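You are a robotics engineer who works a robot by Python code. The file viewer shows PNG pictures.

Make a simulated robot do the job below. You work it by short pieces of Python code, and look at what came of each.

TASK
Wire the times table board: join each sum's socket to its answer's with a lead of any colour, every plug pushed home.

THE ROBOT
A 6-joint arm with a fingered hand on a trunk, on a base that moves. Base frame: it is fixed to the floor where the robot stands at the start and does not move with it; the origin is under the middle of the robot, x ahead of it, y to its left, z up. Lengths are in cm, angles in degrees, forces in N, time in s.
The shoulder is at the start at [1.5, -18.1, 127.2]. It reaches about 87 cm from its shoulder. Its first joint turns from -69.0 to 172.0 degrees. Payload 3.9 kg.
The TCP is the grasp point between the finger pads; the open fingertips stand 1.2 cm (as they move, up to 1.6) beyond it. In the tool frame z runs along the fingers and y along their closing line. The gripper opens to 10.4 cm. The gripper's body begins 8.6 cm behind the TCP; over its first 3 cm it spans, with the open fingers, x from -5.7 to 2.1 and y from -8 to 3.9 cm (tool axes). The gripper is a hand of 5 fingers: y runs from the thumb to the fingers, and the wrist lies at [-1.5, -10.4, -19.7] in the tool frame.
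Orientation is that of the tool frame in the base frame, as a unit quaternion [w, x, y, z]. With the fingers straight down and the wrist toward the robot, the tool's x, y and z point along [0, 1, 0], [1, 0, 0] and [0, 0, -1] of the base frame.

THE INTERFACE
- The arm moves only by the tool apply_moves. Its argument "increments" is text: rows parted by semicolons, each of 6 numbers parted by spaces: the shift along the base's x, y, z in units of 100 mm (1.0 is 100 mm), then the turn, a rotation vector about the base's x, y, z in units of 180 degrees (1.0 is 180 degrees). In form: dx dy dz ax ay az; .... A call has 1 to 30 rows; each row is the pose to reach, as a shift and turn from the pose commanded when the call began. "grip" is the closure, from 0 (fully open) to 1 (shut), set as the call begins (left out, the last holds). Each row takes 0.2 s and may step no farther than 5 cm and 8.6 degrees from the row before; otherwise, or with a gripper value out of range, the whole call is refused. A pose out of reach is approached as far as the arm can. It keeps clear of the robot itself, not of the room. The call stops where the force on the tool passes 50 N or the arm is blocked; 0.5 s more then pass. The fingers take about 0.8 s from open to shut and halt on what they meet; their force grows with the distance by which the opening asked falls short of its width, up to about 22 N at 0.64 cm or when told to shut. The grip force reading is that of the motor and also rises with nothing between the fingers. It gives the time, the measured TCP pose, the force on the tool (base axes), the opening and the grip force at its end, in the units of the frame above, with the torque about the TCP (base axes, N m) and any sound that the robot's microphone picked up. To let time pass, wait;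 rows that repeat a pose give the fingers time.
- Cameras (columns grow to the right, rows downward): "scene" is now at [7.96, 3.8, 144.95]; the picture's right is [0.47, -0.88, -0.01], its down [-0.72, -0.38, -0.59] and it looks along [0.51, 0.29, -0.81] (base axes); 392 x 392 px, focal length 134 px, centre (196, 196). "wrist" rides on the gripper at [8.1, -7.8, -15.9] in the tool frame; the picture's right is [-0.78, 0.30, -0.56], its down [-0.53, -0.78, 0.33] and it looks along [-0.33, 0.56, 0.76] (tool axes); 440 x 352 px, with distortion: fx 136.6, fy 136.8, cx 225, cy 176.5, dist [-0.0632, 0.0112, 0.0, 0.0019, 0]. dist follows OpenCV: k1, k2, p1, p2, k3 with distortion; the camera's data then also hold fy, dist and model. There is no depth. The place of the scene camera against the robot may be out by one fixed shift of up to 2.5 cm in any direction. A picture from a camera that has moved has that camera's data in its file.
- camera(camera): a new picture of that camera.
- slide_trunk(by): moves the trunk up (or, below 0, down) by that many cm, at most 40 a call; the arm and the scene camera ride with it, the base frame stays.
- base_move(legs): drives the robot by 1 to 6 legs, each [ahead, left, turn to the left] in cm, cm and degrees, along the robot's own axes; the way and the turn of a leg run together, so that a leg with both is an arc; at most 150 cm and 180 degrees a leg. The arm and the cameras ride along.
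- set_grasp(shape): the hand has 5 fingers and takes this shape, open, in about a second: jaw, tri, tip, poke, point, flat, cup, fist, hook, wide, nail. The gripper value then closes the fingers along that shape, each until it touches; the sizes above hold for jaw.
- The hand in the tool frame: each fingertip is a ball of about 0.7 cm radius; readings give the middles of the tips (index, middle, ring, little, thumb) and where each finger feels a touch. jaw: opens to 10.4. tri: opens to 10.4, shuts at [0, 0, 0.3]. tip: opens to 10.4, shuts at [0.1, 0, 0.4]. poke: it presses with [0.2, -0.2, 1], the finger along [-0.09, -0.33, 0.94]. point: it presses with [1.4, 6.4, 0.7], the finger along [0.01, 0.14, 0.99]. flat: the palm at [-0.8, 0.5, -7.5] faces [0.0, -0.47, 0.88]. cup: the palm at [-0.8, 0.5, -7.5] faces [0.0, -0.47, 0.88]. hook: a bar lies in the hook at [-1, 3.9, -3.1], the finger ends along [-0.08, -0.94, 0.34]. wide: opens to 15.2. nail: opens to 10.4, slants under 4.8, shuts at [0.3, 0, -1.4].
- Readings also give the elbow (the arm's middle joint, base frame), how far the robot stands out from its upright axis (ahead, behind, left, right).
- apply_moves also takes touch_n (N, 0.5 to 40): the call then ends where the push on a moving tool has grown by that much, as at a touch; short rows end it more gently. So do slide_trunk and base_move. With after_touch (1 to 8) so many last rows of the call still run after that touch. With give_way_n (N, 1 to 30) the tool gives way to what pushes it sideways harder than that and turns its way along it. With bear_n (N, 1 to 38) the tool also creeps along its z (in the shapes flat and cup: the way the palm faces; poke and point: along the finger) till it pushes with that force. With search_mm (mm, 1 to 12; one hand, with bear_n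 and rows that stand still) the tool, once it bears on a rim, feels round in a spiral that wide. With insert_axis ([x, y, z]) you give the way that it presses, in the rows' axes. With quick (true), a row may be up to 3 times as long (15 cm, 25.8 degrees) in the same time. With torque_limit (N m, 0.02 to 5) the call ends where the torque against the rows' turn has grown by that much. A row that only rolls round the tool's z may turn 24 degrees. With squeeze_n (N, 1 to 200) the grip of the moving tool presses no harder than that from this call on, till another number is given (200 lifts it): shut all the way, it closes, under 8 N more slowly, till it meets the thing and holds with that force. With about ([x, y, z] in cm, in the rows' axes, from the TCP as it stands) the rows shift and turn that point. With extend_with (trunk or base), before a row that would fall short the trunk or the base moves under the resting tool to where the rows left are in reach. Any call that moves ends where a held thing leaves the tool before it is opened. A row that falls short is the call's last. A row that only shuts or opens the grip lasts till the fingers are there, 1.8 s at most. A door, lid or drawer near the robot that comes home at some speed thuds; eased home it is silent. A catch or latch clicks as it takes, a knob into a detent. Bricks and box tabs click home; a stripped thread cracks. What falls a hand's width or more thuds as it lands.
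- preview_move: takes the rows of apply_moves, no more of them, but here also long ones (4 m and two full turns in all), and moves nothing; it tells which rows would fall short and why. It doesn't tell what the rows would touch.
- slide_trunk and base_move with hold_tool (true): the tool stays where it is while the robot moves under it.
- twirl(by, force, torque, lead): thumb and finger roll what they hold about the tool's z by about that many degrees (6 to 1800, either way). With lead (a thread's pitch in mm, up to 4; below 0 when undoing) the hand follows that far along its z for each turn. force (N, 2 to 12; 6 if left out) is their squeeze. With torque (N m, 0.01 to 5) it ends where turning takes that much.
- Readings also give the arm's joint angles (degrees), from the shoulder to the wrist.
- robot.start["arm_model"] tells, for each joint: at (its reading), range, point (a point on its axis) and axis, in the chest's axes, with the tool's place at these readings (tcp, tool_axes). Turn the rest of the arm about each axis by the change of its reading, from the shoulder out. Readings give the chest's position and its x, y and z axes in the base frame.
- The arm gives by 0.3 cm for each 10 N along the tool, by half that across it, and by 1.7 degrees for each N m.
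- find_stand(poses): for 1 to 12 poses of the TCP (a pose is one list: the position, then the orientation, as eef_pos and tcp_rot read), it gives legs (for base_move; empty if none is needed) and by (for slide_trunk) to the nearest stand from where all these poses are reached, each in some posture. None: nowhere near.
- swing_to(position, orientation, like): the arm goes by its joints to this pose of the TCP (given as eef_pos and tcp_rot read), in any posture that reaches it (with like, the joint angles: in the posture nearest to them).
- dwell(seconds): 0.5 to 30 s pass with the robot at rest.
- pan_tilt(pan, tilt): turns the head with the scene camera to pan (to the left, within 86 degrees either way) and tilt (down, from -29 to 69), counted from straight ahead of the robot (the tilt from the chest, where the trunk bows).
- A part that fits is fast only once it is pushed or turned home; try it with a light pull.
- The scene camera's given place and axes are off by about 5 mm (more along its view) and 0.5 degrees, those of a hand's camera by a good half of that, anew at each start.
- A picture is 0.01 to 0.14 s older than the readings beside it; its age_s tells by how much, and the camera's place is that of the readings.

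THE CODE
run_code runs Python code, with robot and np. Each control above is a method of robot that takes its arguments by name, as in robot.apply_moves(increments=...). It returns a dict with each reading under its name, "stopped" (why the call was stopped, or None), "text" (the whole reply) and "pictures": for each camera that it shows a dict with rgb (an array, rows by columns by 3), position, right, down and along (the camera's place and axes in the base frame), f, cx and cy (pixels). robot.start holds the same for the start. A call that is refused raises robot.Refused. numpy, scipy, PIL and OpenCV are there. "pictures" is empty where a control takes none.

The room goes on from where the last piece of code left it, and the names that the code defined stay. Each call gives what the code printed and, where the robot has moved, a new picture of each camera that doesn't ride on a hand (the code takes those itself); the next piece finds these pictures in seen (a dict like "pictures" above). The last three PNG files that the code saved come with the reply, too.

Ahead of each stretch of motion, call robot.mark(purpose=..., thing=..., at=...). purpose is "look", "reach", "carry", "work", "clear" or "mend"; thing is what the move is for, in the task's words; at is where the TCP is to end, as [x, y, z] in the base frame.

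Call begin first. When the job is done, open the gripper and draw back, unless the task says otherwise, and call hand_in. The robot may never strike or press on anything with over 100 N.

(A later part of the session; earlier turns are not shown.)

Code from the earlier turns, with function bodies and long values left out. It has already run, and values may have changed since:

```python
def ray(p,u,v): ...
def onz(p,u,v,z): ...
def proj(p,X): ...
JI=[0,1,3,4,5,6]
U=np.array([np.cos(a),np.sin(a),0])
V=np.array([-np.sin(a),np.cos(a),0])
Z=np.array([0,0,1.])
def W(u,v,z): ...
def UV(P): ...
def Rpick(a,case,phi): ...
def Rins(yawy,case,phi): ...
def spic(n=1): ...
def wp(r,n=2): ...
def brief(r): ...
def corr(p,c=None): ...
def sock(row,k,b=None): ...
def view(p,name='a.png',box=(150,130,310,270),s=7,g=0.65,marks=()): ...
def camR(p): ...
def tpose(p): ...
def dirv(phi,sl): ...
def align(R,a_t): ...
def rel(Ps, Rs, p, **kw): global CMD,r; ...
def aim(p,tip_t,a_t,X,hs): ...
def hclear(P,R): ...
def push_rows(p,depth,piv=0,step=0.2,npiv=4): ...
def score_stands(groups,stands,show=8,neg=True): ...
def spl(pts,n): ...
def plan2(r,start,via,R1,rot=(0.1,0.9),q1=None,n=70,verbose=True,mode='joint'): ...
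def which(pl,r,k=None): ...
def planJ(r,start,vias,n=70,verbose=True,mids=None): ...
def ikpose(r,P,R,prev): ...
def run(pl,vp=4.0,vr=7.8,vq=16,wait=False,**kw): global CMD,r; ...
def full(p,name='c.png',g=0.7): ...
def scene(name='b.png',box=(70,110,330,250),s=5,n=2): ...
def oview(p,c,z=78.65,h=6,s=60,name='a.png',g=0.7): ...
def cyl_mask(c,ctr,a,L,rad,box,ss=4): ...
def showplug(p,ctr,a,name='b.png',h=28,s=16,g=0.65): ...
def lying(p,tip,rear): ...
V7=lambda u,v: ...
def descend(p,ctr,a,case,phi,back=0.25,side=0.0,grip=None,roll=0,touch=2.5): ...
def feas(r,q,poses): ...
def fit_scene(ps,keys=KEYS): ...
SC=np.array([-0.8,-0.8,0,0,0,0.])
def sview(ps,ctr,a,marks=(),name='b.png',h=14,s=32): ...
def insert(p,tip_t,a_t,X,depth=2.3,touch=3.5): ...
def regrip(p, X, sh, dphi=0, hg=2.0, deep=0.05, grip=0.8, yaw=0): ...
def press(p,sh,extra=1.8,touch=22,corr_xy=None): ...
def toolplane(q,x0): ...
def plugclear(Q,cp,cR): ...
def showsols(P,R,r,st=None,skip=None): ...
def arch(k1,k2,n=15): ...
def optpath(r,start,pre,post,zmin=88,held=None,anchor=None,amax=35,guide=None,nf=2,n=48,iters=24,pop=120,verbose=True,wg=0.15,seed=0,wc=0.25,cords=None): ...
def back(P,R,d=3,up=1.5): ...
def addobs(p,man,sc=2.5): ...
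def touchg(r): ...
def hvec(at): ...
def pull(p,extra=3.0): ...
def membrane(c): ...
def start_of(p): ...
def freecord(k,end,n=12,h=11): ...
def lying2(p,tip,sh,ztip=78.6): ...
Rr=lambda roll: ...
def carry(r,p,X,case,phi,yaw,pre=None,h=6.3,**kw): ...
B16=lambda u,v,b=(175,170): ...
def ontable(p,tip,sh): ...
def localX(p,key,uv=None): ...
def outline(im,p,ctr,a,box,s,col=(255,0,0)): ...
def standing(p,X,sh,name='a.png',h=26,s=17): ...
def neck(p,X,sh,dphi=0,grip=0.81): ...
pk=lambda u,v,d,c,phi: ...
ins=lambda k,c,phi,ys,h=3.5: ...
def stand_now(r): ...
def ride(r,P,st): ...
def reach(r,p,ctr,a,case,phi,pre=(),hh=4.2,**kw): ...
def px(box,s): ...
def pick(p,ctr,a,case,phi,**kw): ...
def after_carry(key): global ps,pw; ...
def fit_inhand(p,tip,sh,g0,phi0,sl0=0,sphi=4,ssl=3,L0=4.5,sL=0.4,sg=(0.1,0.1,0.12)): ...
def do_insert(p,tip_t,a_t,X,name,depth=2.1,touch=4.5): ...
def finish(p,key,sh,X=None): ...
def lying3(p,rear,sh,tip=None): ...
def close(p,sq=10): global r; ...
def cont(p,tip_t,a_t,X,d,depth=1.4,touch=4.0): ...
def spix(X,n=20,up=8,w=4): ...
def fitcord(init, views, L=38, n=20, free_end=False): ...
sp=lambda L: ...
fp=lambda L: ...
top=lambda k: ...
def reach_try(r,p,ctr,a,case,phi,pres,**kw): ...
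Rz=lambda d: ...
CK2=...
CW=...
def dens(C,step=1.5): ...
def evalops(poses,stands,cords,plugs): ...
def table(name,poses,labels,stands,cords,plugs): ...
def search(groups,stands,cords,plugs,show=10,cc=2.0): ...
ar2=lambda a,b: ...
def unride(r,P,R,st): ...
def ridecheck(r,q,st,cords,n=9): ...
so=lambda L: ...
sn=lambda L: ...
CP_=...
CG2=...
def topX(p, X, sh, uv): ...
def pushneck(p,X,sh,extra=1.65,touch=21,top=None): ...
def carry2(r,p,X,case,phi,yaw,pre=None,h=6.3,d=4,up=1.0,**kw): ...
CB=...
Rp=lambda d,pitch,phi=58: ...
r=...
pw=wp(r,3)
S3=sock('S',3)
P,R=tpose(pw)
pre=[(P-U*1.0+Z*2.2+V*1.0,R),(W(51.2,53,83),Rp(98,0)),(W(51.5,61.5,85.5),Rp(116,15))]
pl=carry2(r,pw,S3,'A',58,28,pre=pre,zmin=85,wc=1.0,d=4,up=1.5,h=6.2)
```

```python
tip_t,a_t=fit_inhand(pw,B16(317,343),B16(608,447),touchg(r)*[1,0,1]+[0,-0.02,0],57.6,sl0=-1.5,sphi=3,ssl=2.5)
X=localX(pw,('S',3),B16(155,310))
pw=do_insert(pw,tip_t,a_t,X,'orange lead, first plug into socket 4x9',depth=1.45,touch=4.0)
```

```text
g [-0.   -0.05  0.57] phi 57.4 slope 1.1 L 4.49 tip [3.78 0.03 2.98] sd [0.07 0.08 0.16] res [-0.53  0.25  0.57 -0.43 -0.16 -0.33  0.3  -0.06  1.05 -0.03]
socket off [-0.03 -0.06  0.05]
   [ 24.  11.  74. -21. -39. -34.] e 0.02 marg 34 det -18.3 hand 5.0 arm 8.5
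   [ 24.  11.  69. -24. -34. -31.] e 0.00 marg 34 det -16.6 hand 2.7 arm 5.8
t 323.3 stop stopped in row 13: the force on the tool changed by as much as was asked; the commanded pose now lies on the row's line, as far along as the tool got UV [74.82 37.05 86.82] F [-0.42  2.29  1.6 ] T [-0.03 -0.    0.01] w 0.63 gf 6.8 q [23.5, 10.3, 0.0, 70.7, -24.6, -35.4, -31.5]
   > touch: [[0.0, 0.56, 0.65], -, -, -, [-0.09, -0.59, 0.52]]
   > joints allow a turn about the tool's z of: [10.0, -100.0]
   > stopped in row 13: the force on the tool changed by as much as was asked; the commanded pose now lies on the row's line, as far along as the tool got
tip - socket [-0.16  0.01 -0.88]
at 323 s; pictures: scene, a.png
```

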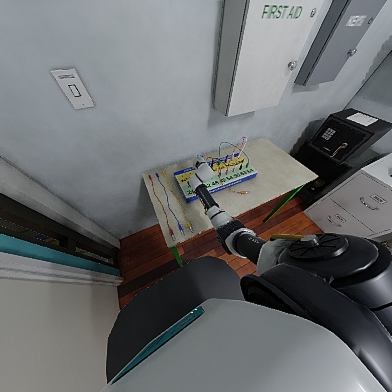

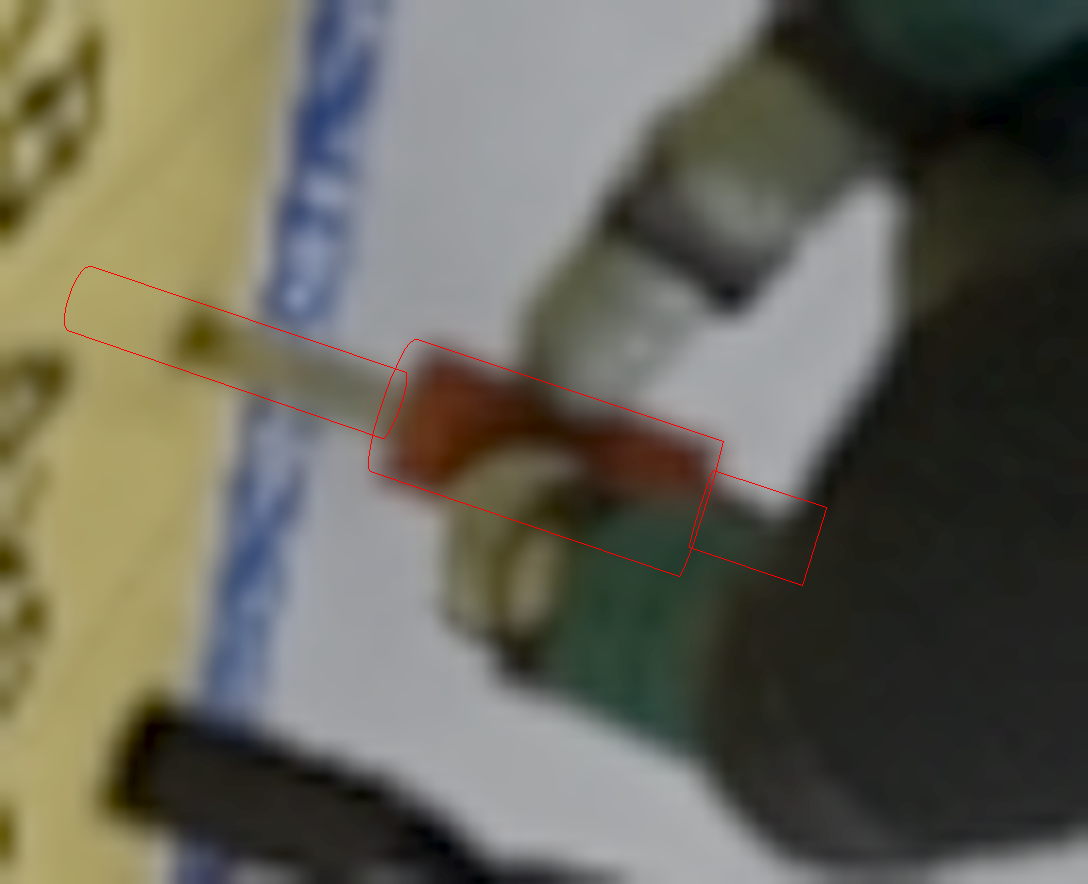

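```python
X=S3-V*0.05
pw=neck(pw,X,1.97);im,box=standing(pw,X,1.97,h=26,s=17);print(box,r['fingertips'][0],r['fingertips'][4])
```

```text
t 325.8 stop None UV [75.07 36.98 88.46] F [-0.14  0.24  0.7 ] T [ 0.01 -0.01  0.02] w 1.97 gf 0.0 q [24.4, 10.5, 0.0, 72.9, -22.4, -38.2, -33.9]
   > joints allow a turn about the tool's z of: [10.0, -100.0]
pinch point - socket [0.1  0.02 5.36]
[178 171 242 223] [0.01, 1.75, 0.42] [-0.06, -1.79, 0.35]
at 326 s; pictures: scene, a.png
```

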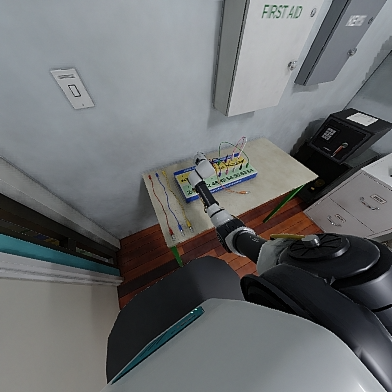

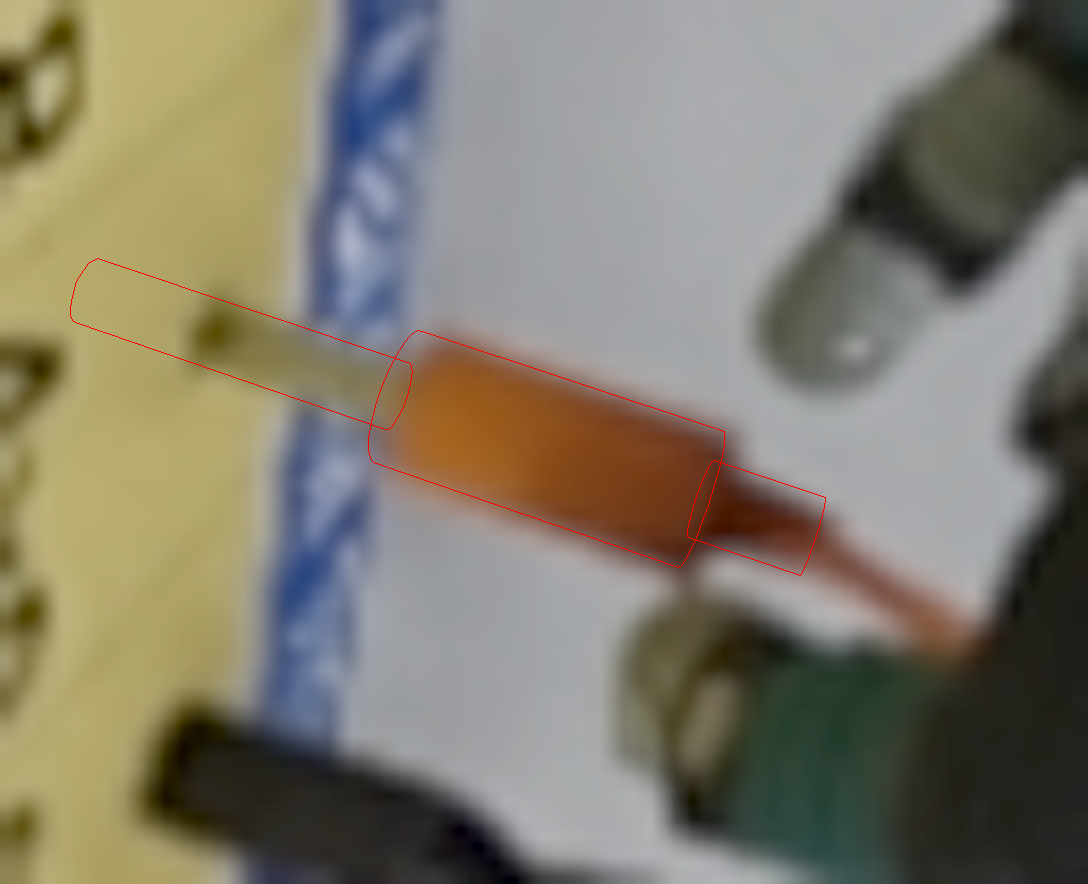

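```python
robot.mark(purpose='work',thing='orange lead, push first plug home in socket 4x9',at=(S3+Z*3.4).tolist())
pw=finish(pw,('S',3),1.97,X=X);full(pw);ps=scene(box=(180,140,270,215),s=12,n=8)
```

```text
t 329.6 stop None UV [75.1  36.84 86.33] F [ 0.8  -1.66 19.  ] T [-0.01 -0.1   0.  ] w 0.51 gf 10.0 q [24.1, 10.5, 0.0, 67.3, -27.3, -31.8, -28.8]
   > touch: [[0.43, 0.54, 0.52], -, -, -, [0.04, -0.51, 0.27]]
   > joints allow a turn about the tool's z of: [0.0, -90.0]
   > heard: snap
pinch point - socket [ 0.01 -0.    3.18]
t 330.4 stop None UV [75.15 36.7  86.61] F [ 1.81 -3.28  0.4 ] T [ 0.01 -0.01  0.02] w 0.47 gf 9.8 q [23.9, 10.5, 0.0, 70.0, -24.3, -35.2, -31.6]
   > touch: [[0.3, 0.27, 0.29], -, -, -, [0.12, -0.31, 0.34]]
   > joints allow a turn about the tool's z of: [10.0, -90.0]
TCP [74.97 36.73 86.69]
HOME ('S', 3)
at 330 s; pictures: scene, a.png, c.png, b.png
```

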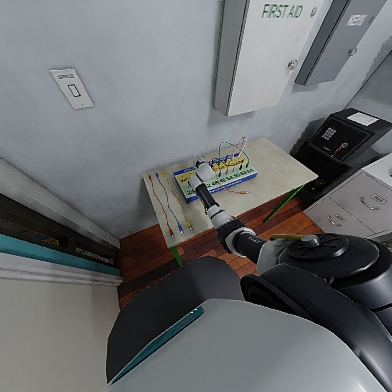

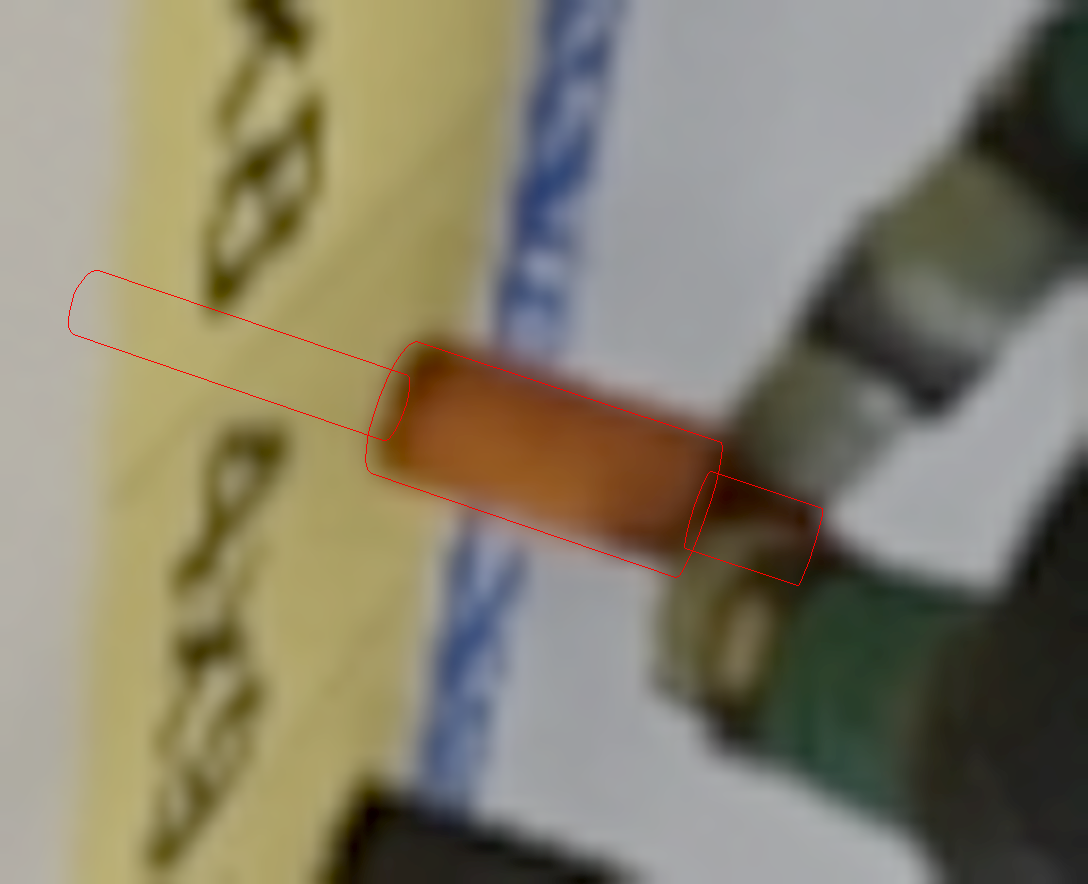

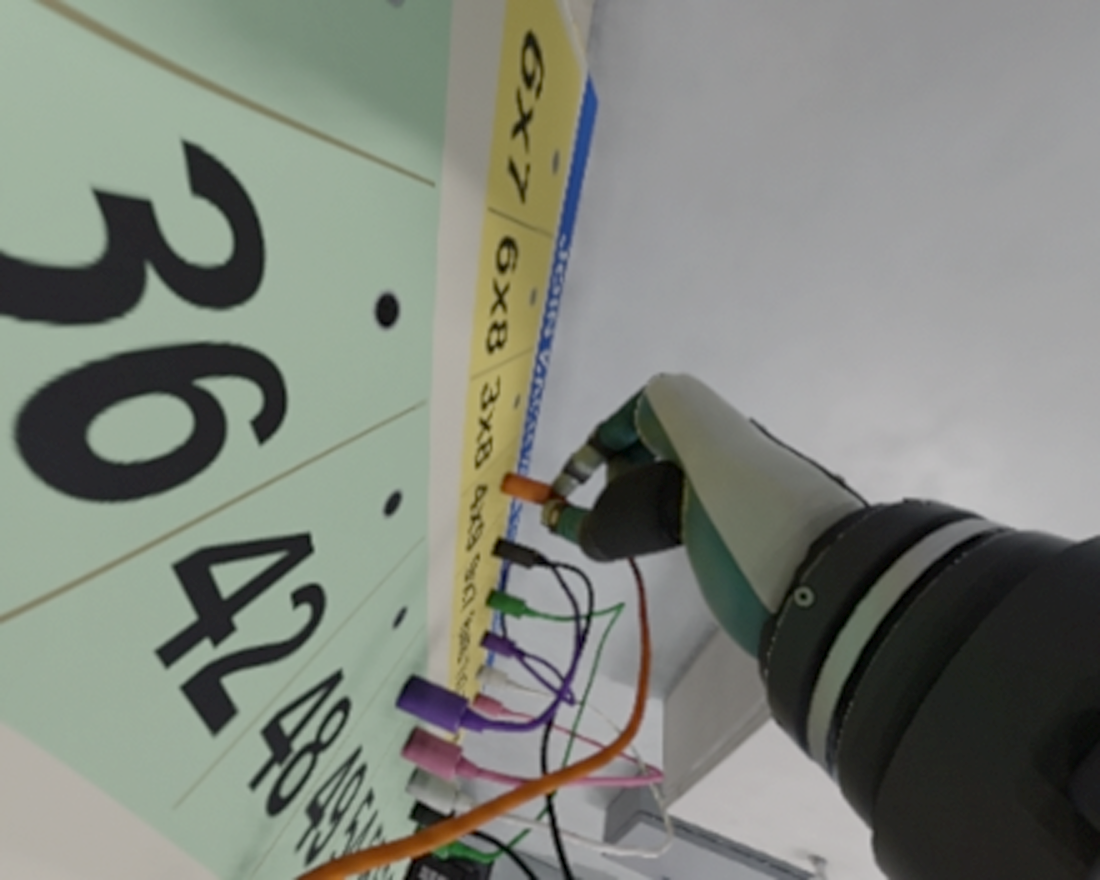

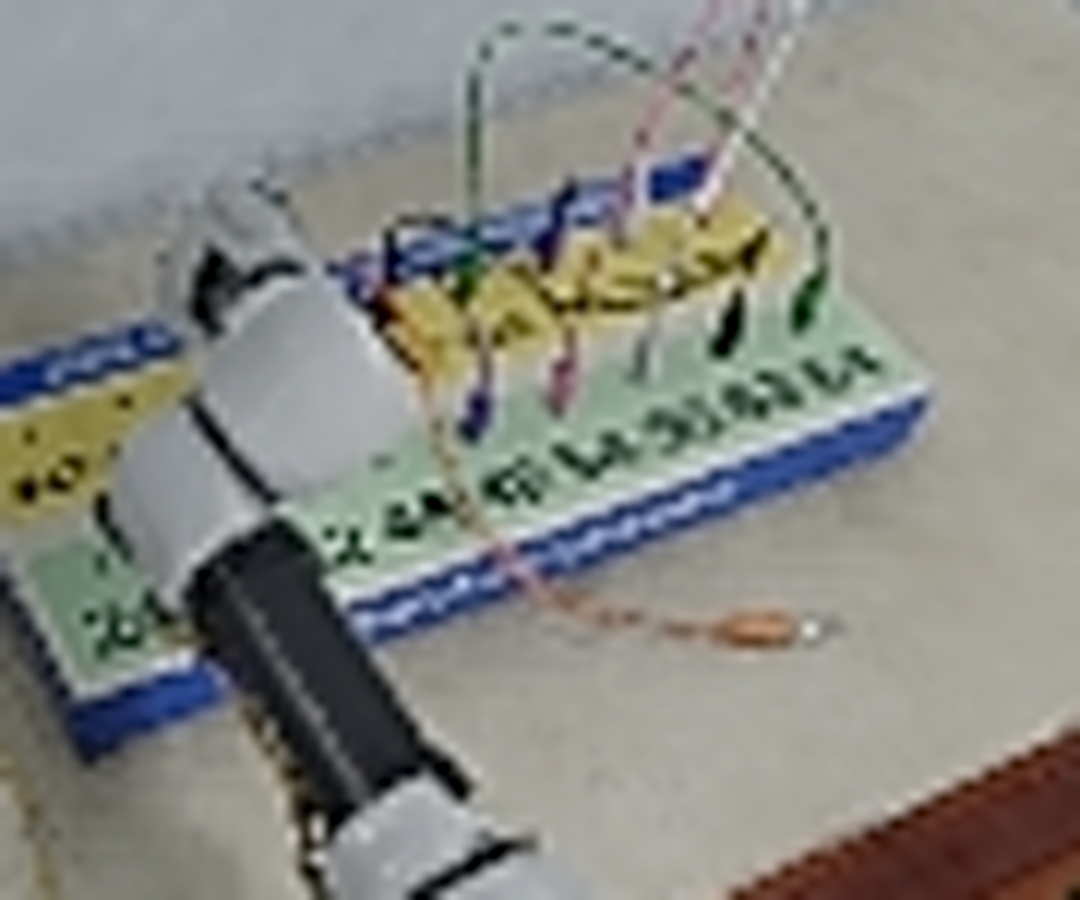

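```python
cs=corr(ps,SC);s12=px((180,140,270,215),12)
Ar=onz(cs,*s12(725,630),78.7);Ash=onz(cs,*s12(793,630),78.62);At=onz(cs,*s12(843,628),78.5);print(UV(Ar),UV(Ash),UV(At))
a=(At-Ar)*[1,1,0];a/=np.linalg.norm(a);ctr=(Ar+Ash)/2;ctr[2]=78.65;dr=np.degrees(np.arctan2(a@V,a@U));print(UV(ctr),dr)
CO=fitcord([top(('S',3)),(74.5,36.5,90),(71,36,92),(66,35,91),(61,34,86),(56,32,81),(53,28,78.5),UV(Ar-a)],[(cs,[s12(*q) for q in [(375,290),(410,335),(432,400),(450,475),(490,545),(540,598),(610,618),(700,630)]]),(corr(pw),fp([(575,510),(632,560),(647,640),(630,735),(560,785),(430,835),(310,875),(150,960)]))]);print(np.round(CO[::2]).astype(int).tolist())
CORDS=[CG2,CP_,CW,CK2,CB,dens(CO,1.2)]
for phi in (57,62): showsols(ctr+Z*0.6,Rpick(a,'B',phi),r);print(np.round(hclear(ctr+Z*0.62-a*0.4,Rpick(a,'B',phi))[0],1))
P,R=tpose(pw);pl=reach(r,pw,ctr,a,'B',58,pre=[back(P,R,4.5,1.2)],wc=2.0,zmin=85,nf=3,iters=35);print(np.round(pl['Q'][::9][:,JI]))
```

```text
[51.3  24.42 78.7 ] [49.82 21.24 78.62] [48.85 18.76 78.5 ]
[50.56 22.83 78.65] -113.35798050899629
cost 6317.4
[[75, 37, 87], [75, 34, 91], [71, 37, 91], [67, 36, 92], [67, 34, 92], [72, 36, 92], [75, 35, 90], [103, 24, 76], [236, -26, 31], [303, -62, 17]]
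    [ -4  32  90 -15 -66  28] marg 49 det -19.6 hand 2.6 arm 7.7 plug 8.6 ('A', 5) part 1
[ 3.   2.4  2.8  4.7  2.7  4.   5.6  5.8  9.   6.3  8.7 10.9  7.   8. ]
    [ -6  35  92  -8 -65  31] marg 50 det -17.9 hand 2.7 arm 8.8 plug 8.8 ('A', 5) part 1
[ 3.1  2.6  3.   5.   2.8  3.9  5.4  6.   9.4  6.8  9.1 11.5  7.   9.2]
ok True cost 21.8 marg 29 det -18.7..-15.0 hand 3.0 arm 6.2 rows 13 end [ -5.  36.  97. -10. -72.  28.]
    hand board 3.0 step 0 part 13
    (75 37 86.7) (74 40 87.3) (73 41 88.2) (72 41 88.7) (70 41 89.1) (69 40 89.6) (64 39 89.7) (60 37 89.1) (58 34 88.0) (56 30 87.5) (54 27 87.1) (52 24 86.1) (50 23 84.8)
    plugs [0.3 1.9 3.3 3.7 4.4 6.  5.7 4.3 5.4 6.9 8.3 8.9] 
    cords [1.  2.6 2.5 2.7 3.  2.8 2.4 2.9 4.6 6.7 6.4 5.9]
   [ -4.  32.  90. -14. -67.  28.] e 0.00 marg 48 det -19.5 hand 2.4 arm 7.9
every row is in reach
[[ 24.  11.  69. -24. -35. -31.]
 [ 21.   7.  76. -27. -39. -32.]
 [ 18.   7.  82. -27. -41. -30.]
 [ 15.   8.  87. -24. -42. -21.]
 [ 11.  11.  95. -20. -45. -11.]
 [  4.  16. 106. -15. -56.   1.]
 [  0.  22. 108. -14. -64.   9.]
 [ -2.  28. 106. -14. -69.  15.]
 [ -4.  34. 104. -11. -73.  22.]
 [ -5.  39. 101.  -7. -76.  28.]]
at 330 s; pictures: scene
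```

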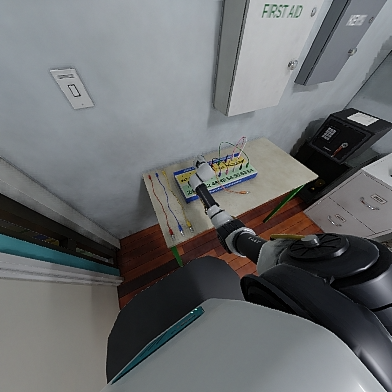

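```python
init=[top(('S',3)),(74.5,36.5,90),(71,36,92),(66,35,91),(61,34,86),(56,32,81),(53,28,78.5),UV(Ar-a)]
CO=fitcord(init,[(cs,[s12(*q) for q in [(340,320),(375,290),(410,335),(432,400),(450,475),(490,545),(540,598),(610,618),(700,630)]])]);print(np.round(CO[::2]).astype(int).tolist())
view(pw,name='a.png',box=(60,150,330,352),s=4,marks=[W(*q) for q in CO[:13]])
# triangulate a few points of the cord between the two cameras
def tri(c1,uv1,c2,pl2):
    o,d=ray(c1,*uv1);ts=np.arange(3,30,0.1);X=o+np.outer(ts,d);q=proj(c2,X);pl2=np.array(pl2);dn=np.vstack([pl2[i]+np.outer(np.linspace(0,1,20),pl2[i+1]-pl2[i]) for i in range(len(pl2)-1)])
    e=np.linalg.norm(q[:,None]-dn,axis=2).min(1);return UV(X[e.argmin()]),e.min()
T=[tri(corr(pw),q,cs,[s12(*q) for q in [(340,320),(375,290),(410,335),(432,400),(450,475),(490,545),(540,598),(610,618),(700,630)]]) for q in fp([(632,560),(647,640),(630,735),(560,785),(430,835),(310,875)])];print(T)
```

```text
cost 7.8
[[75, 37, 87], [71, 36, 88], [69, 36, 91], [65, 37, 93], [62, 37, 91], [60, 37, 88], [58, 36, 85], [56, 34, 82], [54, 31, 80], [53, 27, 79]]
[(array([69.82, 38.91, 90.58]), np.float64(2.162864899820084)), (array([68.38, 36.52, 92.05]), np.float64(0.07658125712400826)), (array([64.93, 36.52, 91.69]), np.float64(0.08508996947427663)), (array([63.13, 36.37, 89.91]), np.float64(0.09266622359871347)), (array([61.24, 36.13, 87.1 ]), np.float64(0.16154432377801564)), (array([59.94, 35.43, 84.78]), np.float64(0.16517196996239045))]
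at 330 s; pictures: a.png
```

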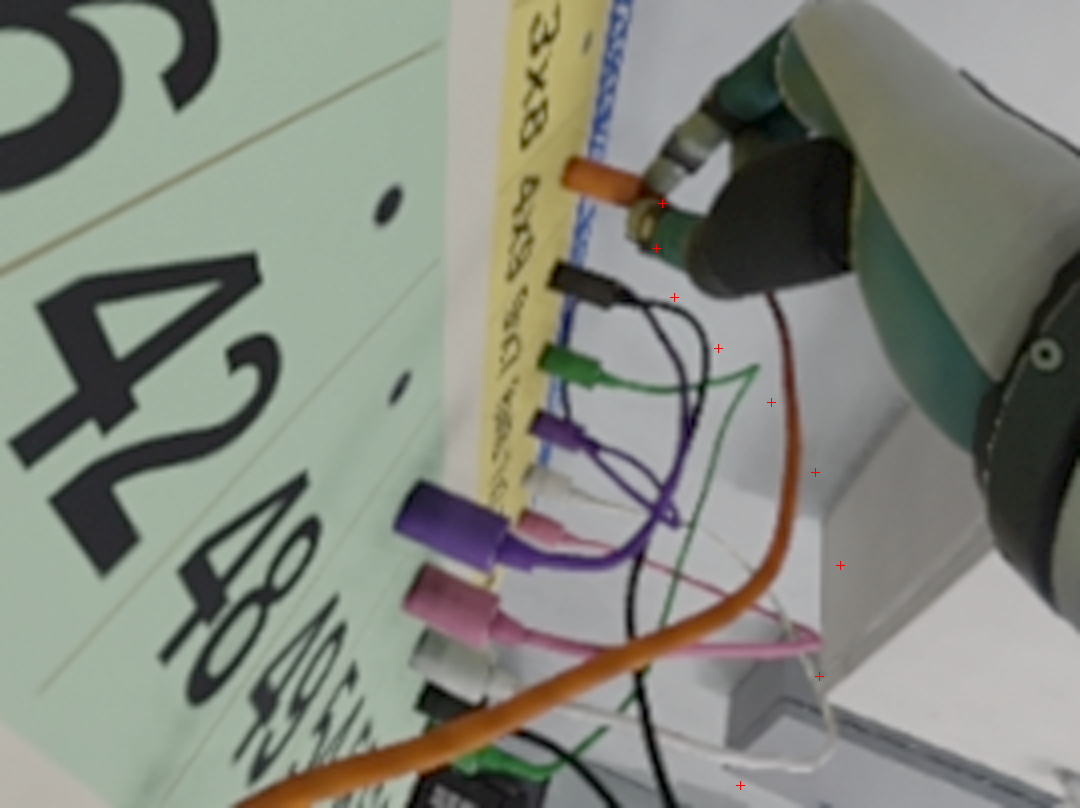

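```python
CO=np.array([top(('S',3)),(74,36.5,89.5),(71.5,36.5,91.5),(68.4,36.5,92),(64.9,36.5,91.7),(63.1,36.4,89.9),(61.2,36.1,87.1),(59.9,35.4,84.8),(57.5,34,81.5),(55,31.5,79),(53,28,78.4),UV(Ar-a)])
CORDS=[CG2,CP_,CW,CK2,CB,dens(CO,1.2)]
P,R=tpose(pw);pl=reach(r,pw,ctr,a,'B',58,pre=[back(P,R,4.5,1.2)],wc=3.0,zmin=85,nf=3,iters=35);print(np.round(pl['Q'][::9][:,JI]))
```

```text
ok True cost 23.7 marg 29 det -18.7..-15.1 hand 3.0 arm 6.2 rows 14 end [ -5.  36.  97. -10. -72.  28.]
    hand board 3.0 step 0 part 13
    (75 37 86.7) (73 40 86.8) (73 41 88.5) (73 41 90.4) (73 41 92.2) (72 41 94.4) (70 38 96.0) (67 36 95.9) (63 32 93.6) (59 29 91.1) (56 26 88.8) (52 24 86.2) (51 23 84.8)
    plugs [0.3 2.2 3.4 4.4 5.8 7.9 8.4 6.2 4.7 5.5 7.9 8.9] 
    cords [1.  2.7 2.9 2.5 2.5 2.6 2.5 3.1 3.8 4.1 6.6 5.9]
   [ -4.  32.  90. -14. -67.  28.] e 0.00 marg 48 det -19.5 hand 2.4 arm 7.9
every row is in reach
[[ 24.  11.  69. -24. -35. -31.]
 [ 21.   7.  76. -27. -39. -32.]
 [ 20.   7.  81. -27. -41. -31.]
 [ 20.   7.  85. -25. -42. -25.]
 [ 19.   9.  91. -25. -45. -18.]
 [ 14.  14.  99. -25. -51.  -6.]
 [  9.  20. 102. -24. -57.   3.]
 [  3.  27. 103. -19. -65.  10.]
 [ -2.  34. 103. -12. -72.  20.]
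 [ -5.  39. 101.  -7. -76.  28.]]
at 330 s; pictures: scene
```

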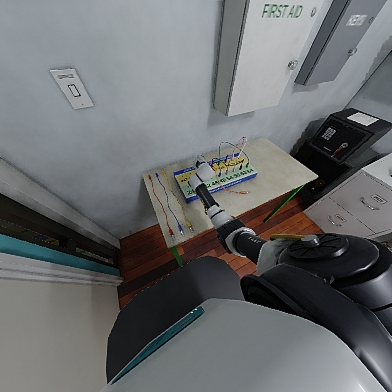

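```python
robot.mark(purpose='reach',thing='orange lead, right plug',at=pl['P'][-1].tolist())
run(pl,3.5,wait=True,grip=0.73)
pw=wp(r,5);full(pw);im,box=showplug(pw,ctr,a,name='a.png',h=28,s=16);print(box);ps=scene(box=(160,125,290,235),s=8,n=6)
```

```text
t 335.7 stop None UV [50.71 23.18 83.05] F [ 0.57 -0.98 -0.4 ] T [ 0.01  0.02 -0.02] w 2.81 gf 0.1 q [-4.5, 35.2, 0.0, 98.0, -10.0, -73.9, 27.4]
   > joints allow a turn about the tool's z of: [150.0, -160.0]
rows 16 err [0.03 0.08 0.2 ] [-0.02  0.21 -0.06]
[167 169 235 225]
at 336 s; pictures: scene, c.png, a.png, b.png
```

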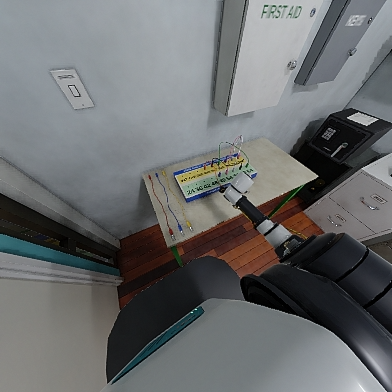

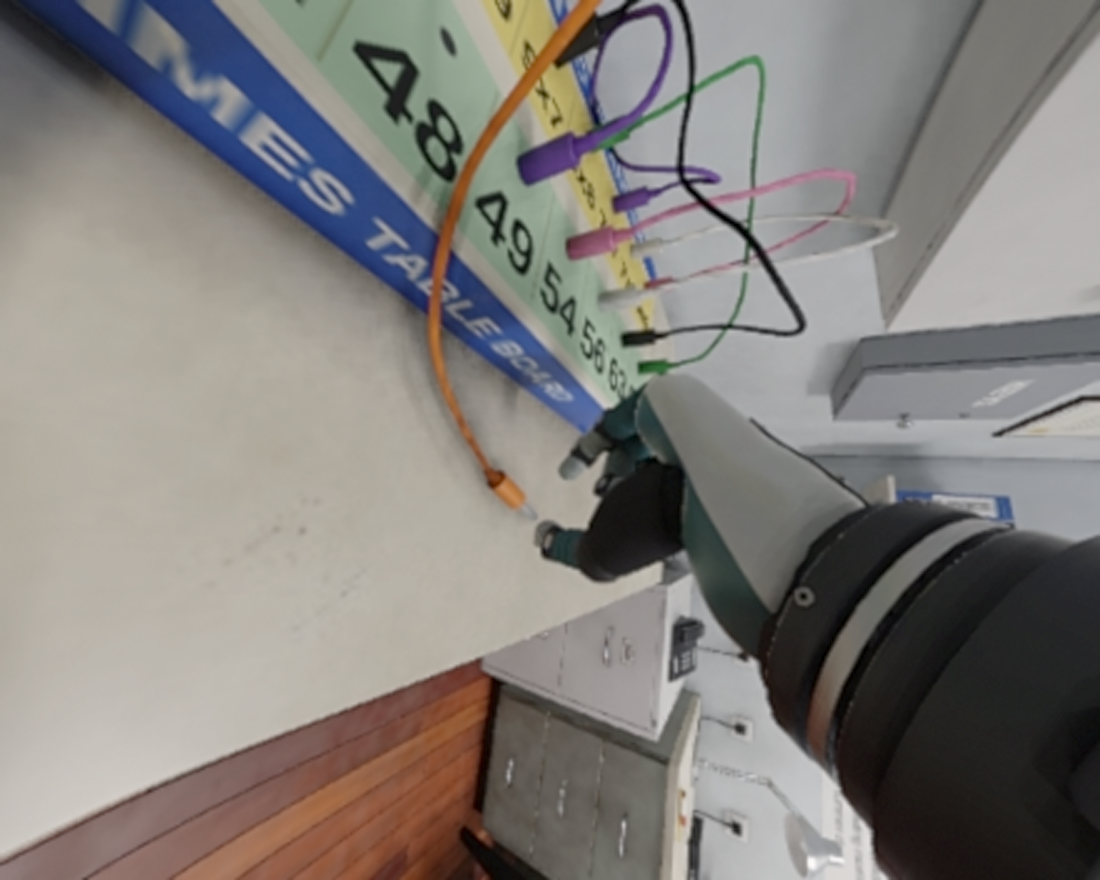

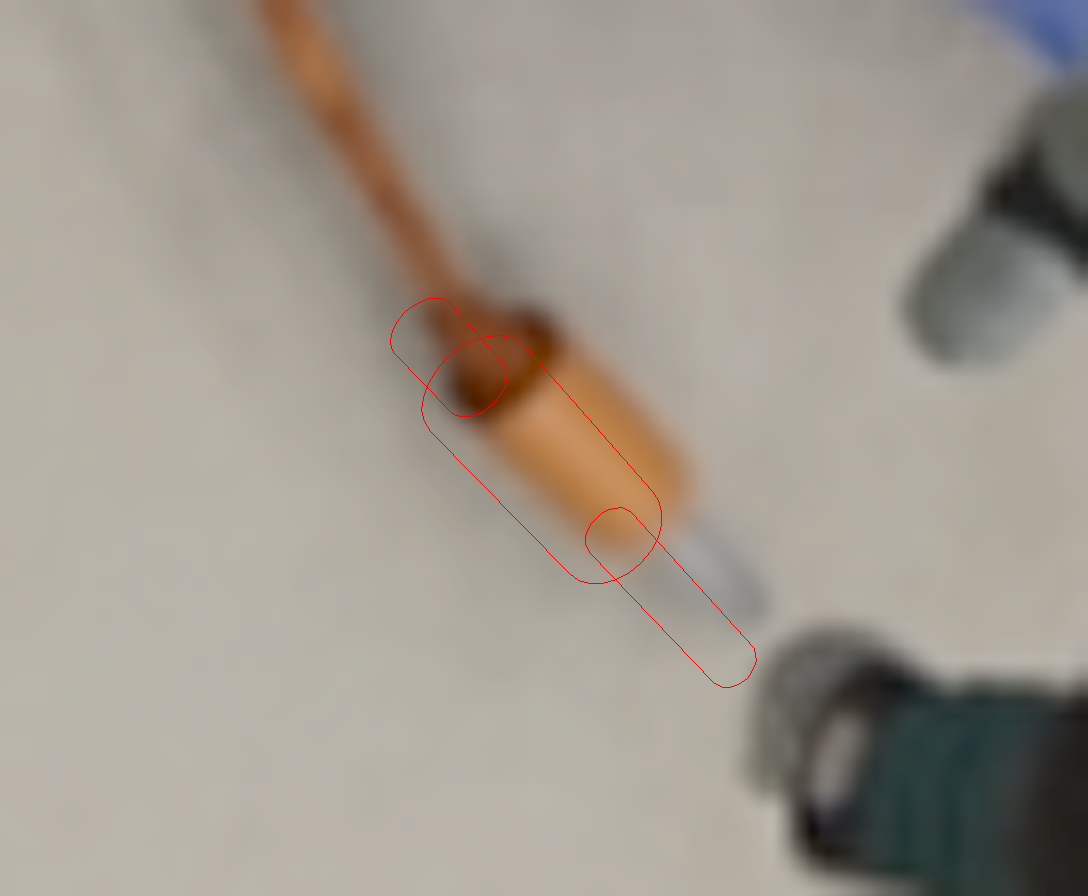

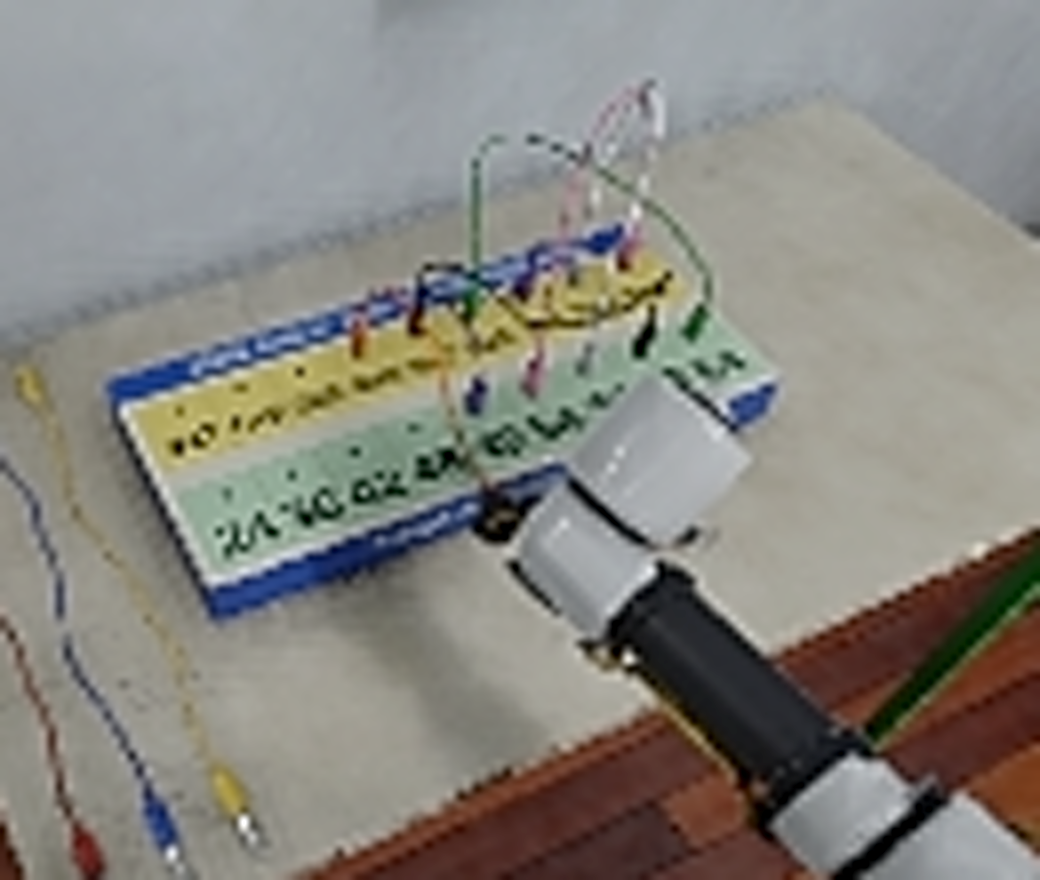

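```python
B=px(box,16);ctr,a=lying3(pw,B(503,360),B(645,505),B(755,612))
robot.mark(purpose='reach',thing='orange lead, right plug',at=(ctr+Z*0.65).tolist())
pw,ok=pick(pw,ctr,a,'B',58,back=0.15)
P,R=tpose(pw);at=dirv(-57,0);g=touchg(r);print(ok)
if ok:
    ct=g+at*0.15+hvec(at)*0.05;showplug(pw,P+R@ct,R@at,name='a.png',h=22,s=20,g=0.7)
    A1=sock('A',1)
    for y in (-90,-70,-55,-40,-25): print(y,end='');showsols(A1+Z*3.4,Rins(y,'B',57),r)
```

```text
body 2.99 ctr [50.9  22.35 78.62] dir -110.5
hand clearance 2.28 1 target [51.04 22.74 79.27]
t 338.8 stop stopped in row 12: the force on the tool changed by as much as was asked; the commanded pose now lies on the row's line, as far along as the tool got UV [51.1  22.79 79.26] F [0.12 0.07 1.9 ] T [ 0.02  0.06 -0.02] w 2.61 gf 0.0 q [-4.4, 32.5, 0.0, 90.9, -12.5, -64.8, 26.6]
   > touch: [-, -, -, -, [0.26, -2.53, 1.26]]
   > joints allow a turn about the tool's z of: [130.0, -140.0]
   > stopped in row 12: the force on the tool changed by as much as was asked; the commanded pose now lies on the row's line, as far along as the tool got
down at [51.13 22.71 79.42] off [ 0.09 -0.02  0.15]
t 339.8 stop None UV [51.27 22.7  79.33] F [ 0.24 -0.27  1.6 ] T [-0.02 -0.06  0.01] w 0.57 gf 9.4 q [-4.3, 32.4, 0.0, 90.8, -12.6, -64.7, 26.6]
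   > mean force: [0.38, -0.25, 2.17]
   > touch: [[0.12, 1.18, 0.89], -, -, -, [0.01, -0.57, 0.51]]
   > joints allow a turn about the tool's z of: [130.0, -140.0]
[[0.05, 1.35, 0.51], [-0.93, -0.4, -4.66], [-2.44, -0.78, -5.62], [-3.65, -0.84, -6.23], [0.01, -1.22, 0.38]]
g [0.07 0.3  0.7 ]
True
-90    [  6  -3  86 -59 -52 135] marg 20 det -22.6 hand 0.8 arm 6.1 plug 11.0 ('A', 4) part 0
-70    [  1   5  94 -34 -39 113] marg 28 det -14.8 hand 0.8 arm 7.7 plug 10.1 ('A', 4) part 0
-55    [  0  13  98  -7 -34  92] marg 36 det -12.8 hand 0.8 arm 10.1 plug 8.5 ('A', 4) part 7
-40    [  0  23  99  24 -32  67] marg 45 det -13.5 hand 0.8 arm 12.6 plug 6.7 ('A', 4) part 7
-25    [  4  32  94  58 -36  39] marg 50 det -14.5 hand 0.8 arm 10.4 plug 5.6 ('A', 4) part 7
at 340 s; pictures: scene, a.png
```

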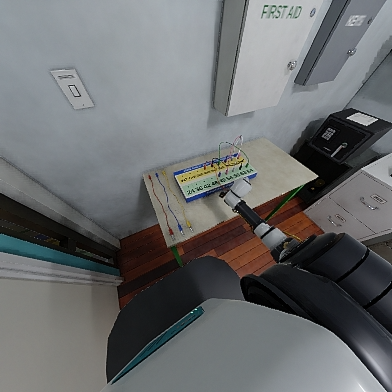

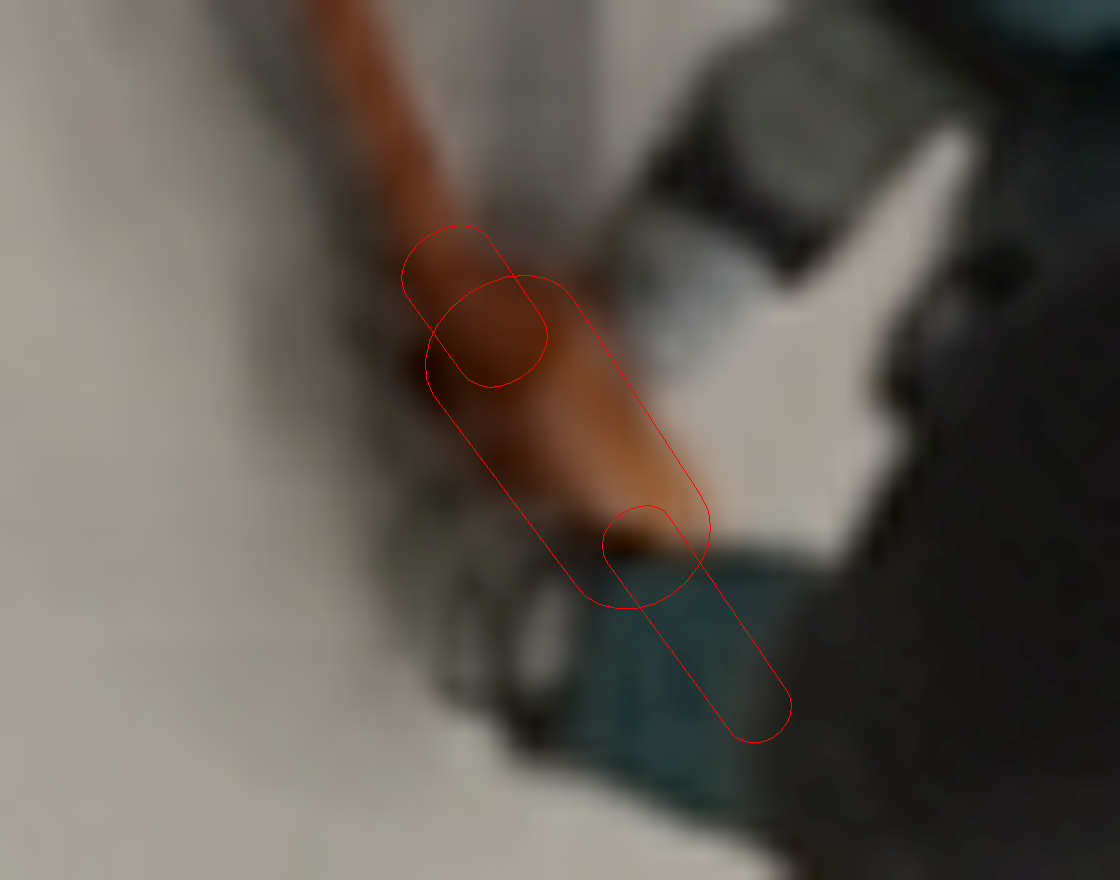

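```python
CORDS=[CG2,CP_,CW,CK2,CB,dens(CO[:5],1.2)]
P,R=tpose(pw)
pl=carry2(r,pw,A1,'B',57,-66,pre=[(P+Z*3-U*0.5,R)],zmin=85,wc=1.0,d=5,up=1.5,h=6.3,guide=[(52,40,89)],wg=0.3);print(np.round(pl['Q'][::9][:,JI]))
```

```text
ok True cost 15.6 marg 20 det -18.9..-9.2 hand 2.2 arm 8.2 rows 17 end [  0.   8. 101. -24. -43. 104.]
    hand table 2.9 step 0 part 4
    hand board 2.2 step 0 part 1
    (51 23 79.4) (51 22 81.9) (51 24 83.5) (51 28 84.7) (51 31 85.8) (52 34 86.8) (52 37 88.0) (53 40 89.4) (54 42 90.6) (56 43 91.5) (59 44 91.6) (61 45 90.6) (63 46 89.8)
    plugs [ 8.1  8.6  8.8  9.5  9.9 10.6 11.4 12.3 12.2 11.5 10.5 10.1] 
    cords [ 9.2  9.   9.1  9.9  9.9  9.8 10.   9.9  8.6  7.   6.   5.2]
   [ -0.   7.  94. -28. -36. 109.] e 0.00 marg 30 det -13.5 hand 0.1 arm 7.4
every row is in reach
    tip (49 18 78.9) (49 18 81.4) (49 20 82.9) (49 24 83.5) (49 28 83.9) (49 31 84.2) (50 34 84.8) (51 37 85.7) (53 40 86.4) (56 42 86.8) (59 44 86.7) (61 45 85.8) (64 46 84.9)
[[ -4.  33.  90. -12. -64.  27.]
 [ -6.  36.  96.  -9. -69.  27.]
 [ -7.  35. 104.  -9. -74.  33.]
 [ -7.  32. 111.  -9. -78.  43.]
 [ -9.  29. 116. -10. -78.  52.]
 [-12.  26. 122. -12. -73.  61.]
 [-14.  23. 124. -14. -66.  71.]
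 [-13.  19. 121. -17. -57.  88.]
 [-10.  16. 114. -20. -48. 105.]
 [ -6.  12. 108. -22. -44. 107.]]
at 340 s; pictures: scene
```

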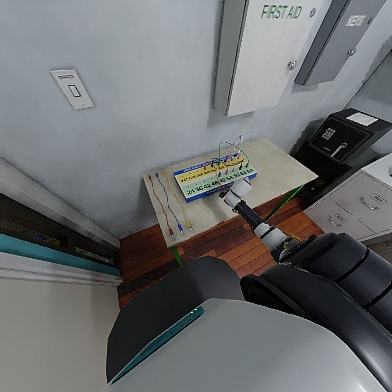

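```python
def hoverB(X,phi,dz=0.2):
    global pw,ps,g,at,ct,tip_t,box
    pw=wp(r,6);P,R=tpose(pw);g=touchg(r);print(g,r['fingertips'][0],r['fingertips'][4])
    at=dirv(-phi,0);ct=g+at*dz+hvec(at)*0.05;tip_t=ct+4.4*at
    im,box=showplug(pw,P+R@ct,R@at,name='a.png',h=22,s=20,g=0.7);full(pw);print(box,'model tip - socket',UV(P+R@tip_t-X))
    ps=spic(8);fit_scene(ps);ps=spix(X,up=9);sview(ps,P+R@ct,R@at,marks=[X],h=16,s=30)
    c=corr(ps,SC);print('model tip px',proj(c,P+R@tip_t)[0],'shoulder',proj(c,P+R@(tip_t-3*at))[0],'per cm along hand',proj(c,X+R@hvec(at))[0]-proj(c,X)[0],'across',proj(c,X+R[:,1])[0]-proj(c,X)[0])
robot.mark(purpose='carry',thing='orange lead, second plug to socket 36',at=pl['P'][-1].tolist())
run(pl,3.0);hoverB(A1,57)
```

```text
t 344.6 stop None UV [65.35 47.07 89.18] F [-0.39 -0.31  0.1 ] T [ 0.01 -0.01  0.  ] w 0.55 gf 4.5 q [-0.1, 7.3, 0.0, 101.8, -24.7, -42.2, 103.9]
   > touch: [[0.05, 0.68, 0.59], -, -, -, [0.07, -0.56, 0.48]]
   > joints allow a turn about the tool's z of: [90.0, -30.0]
rows 18 err [ 0.01  0.01 -0.15] [-0.11 -0.36  0.1 ]
[0.06 0.06 0.53] [0.07, 1.21, 0.59] [-0.06, -1.23, 0.33]
[194 178 250 222] model tip - socket [-0.09  0.02  1.27]
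scene cal [-0.87 -0.53  0.62 -0.09 -0.1   0.13] 5 0.23125544536249493
hole 196.01 183.53 cols [192 193 194 195 196 197 198 199 200] rows from 175
175  145  146  138   72   71   49   26    0   29  |   79   75   76   84   86   70   38    0    5
176  128   58   65   29   85   42   20   30    0  |   70   60   56   52   69   60   32   24    1
177   31   94  113   95   39  111  163  206   76  |   39   48   33   29   37   39   36   29   19
178  127  131   81   76   55   33   76   98    9  |   56   40   19    5    6   11   16   18   11
179  122  132   57    9   41   28    4    5    1  |   47   32   11   -3   -9   -6    1    4    2
180  126  133  119   75    8    8    3    7    7  |   28   19    8   -1   -7   -7   -3    0    1
181  122  125  121  119   35   45    1    1    1  |   12    9    5    0   -4   -4    0    0    0
182  125  122   97  106  109  132   36    9   29  |    4    2    0   -2   -4   -4   -3   -2   -1
183  103  106  100  108   79  115  118  126  116  |   -1   -3   -5   -5   -5   -5   -5   -4   -3
184  100  107  104  113   22  104  105  108  109  |   -4   -5   -6   -6   -6   -6   -5   -5   -4
185   90  107  105  109  115  114  109  115  123  |   -5   -5   -6   -6   -5   -5   -6   -5   -5
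186  104   99  108  109  113  115  125  113   22  |   -5   -4   -5   -6   -6   -5   -5   -5   -5
model tip px [196.07 182.22] shoulder [196.11 178.73] per cm along hand [-1.29 -0.82] across [ 1.07 -0.98]
at 345 s; pictures: scene, a.png, c.png, b.png
```

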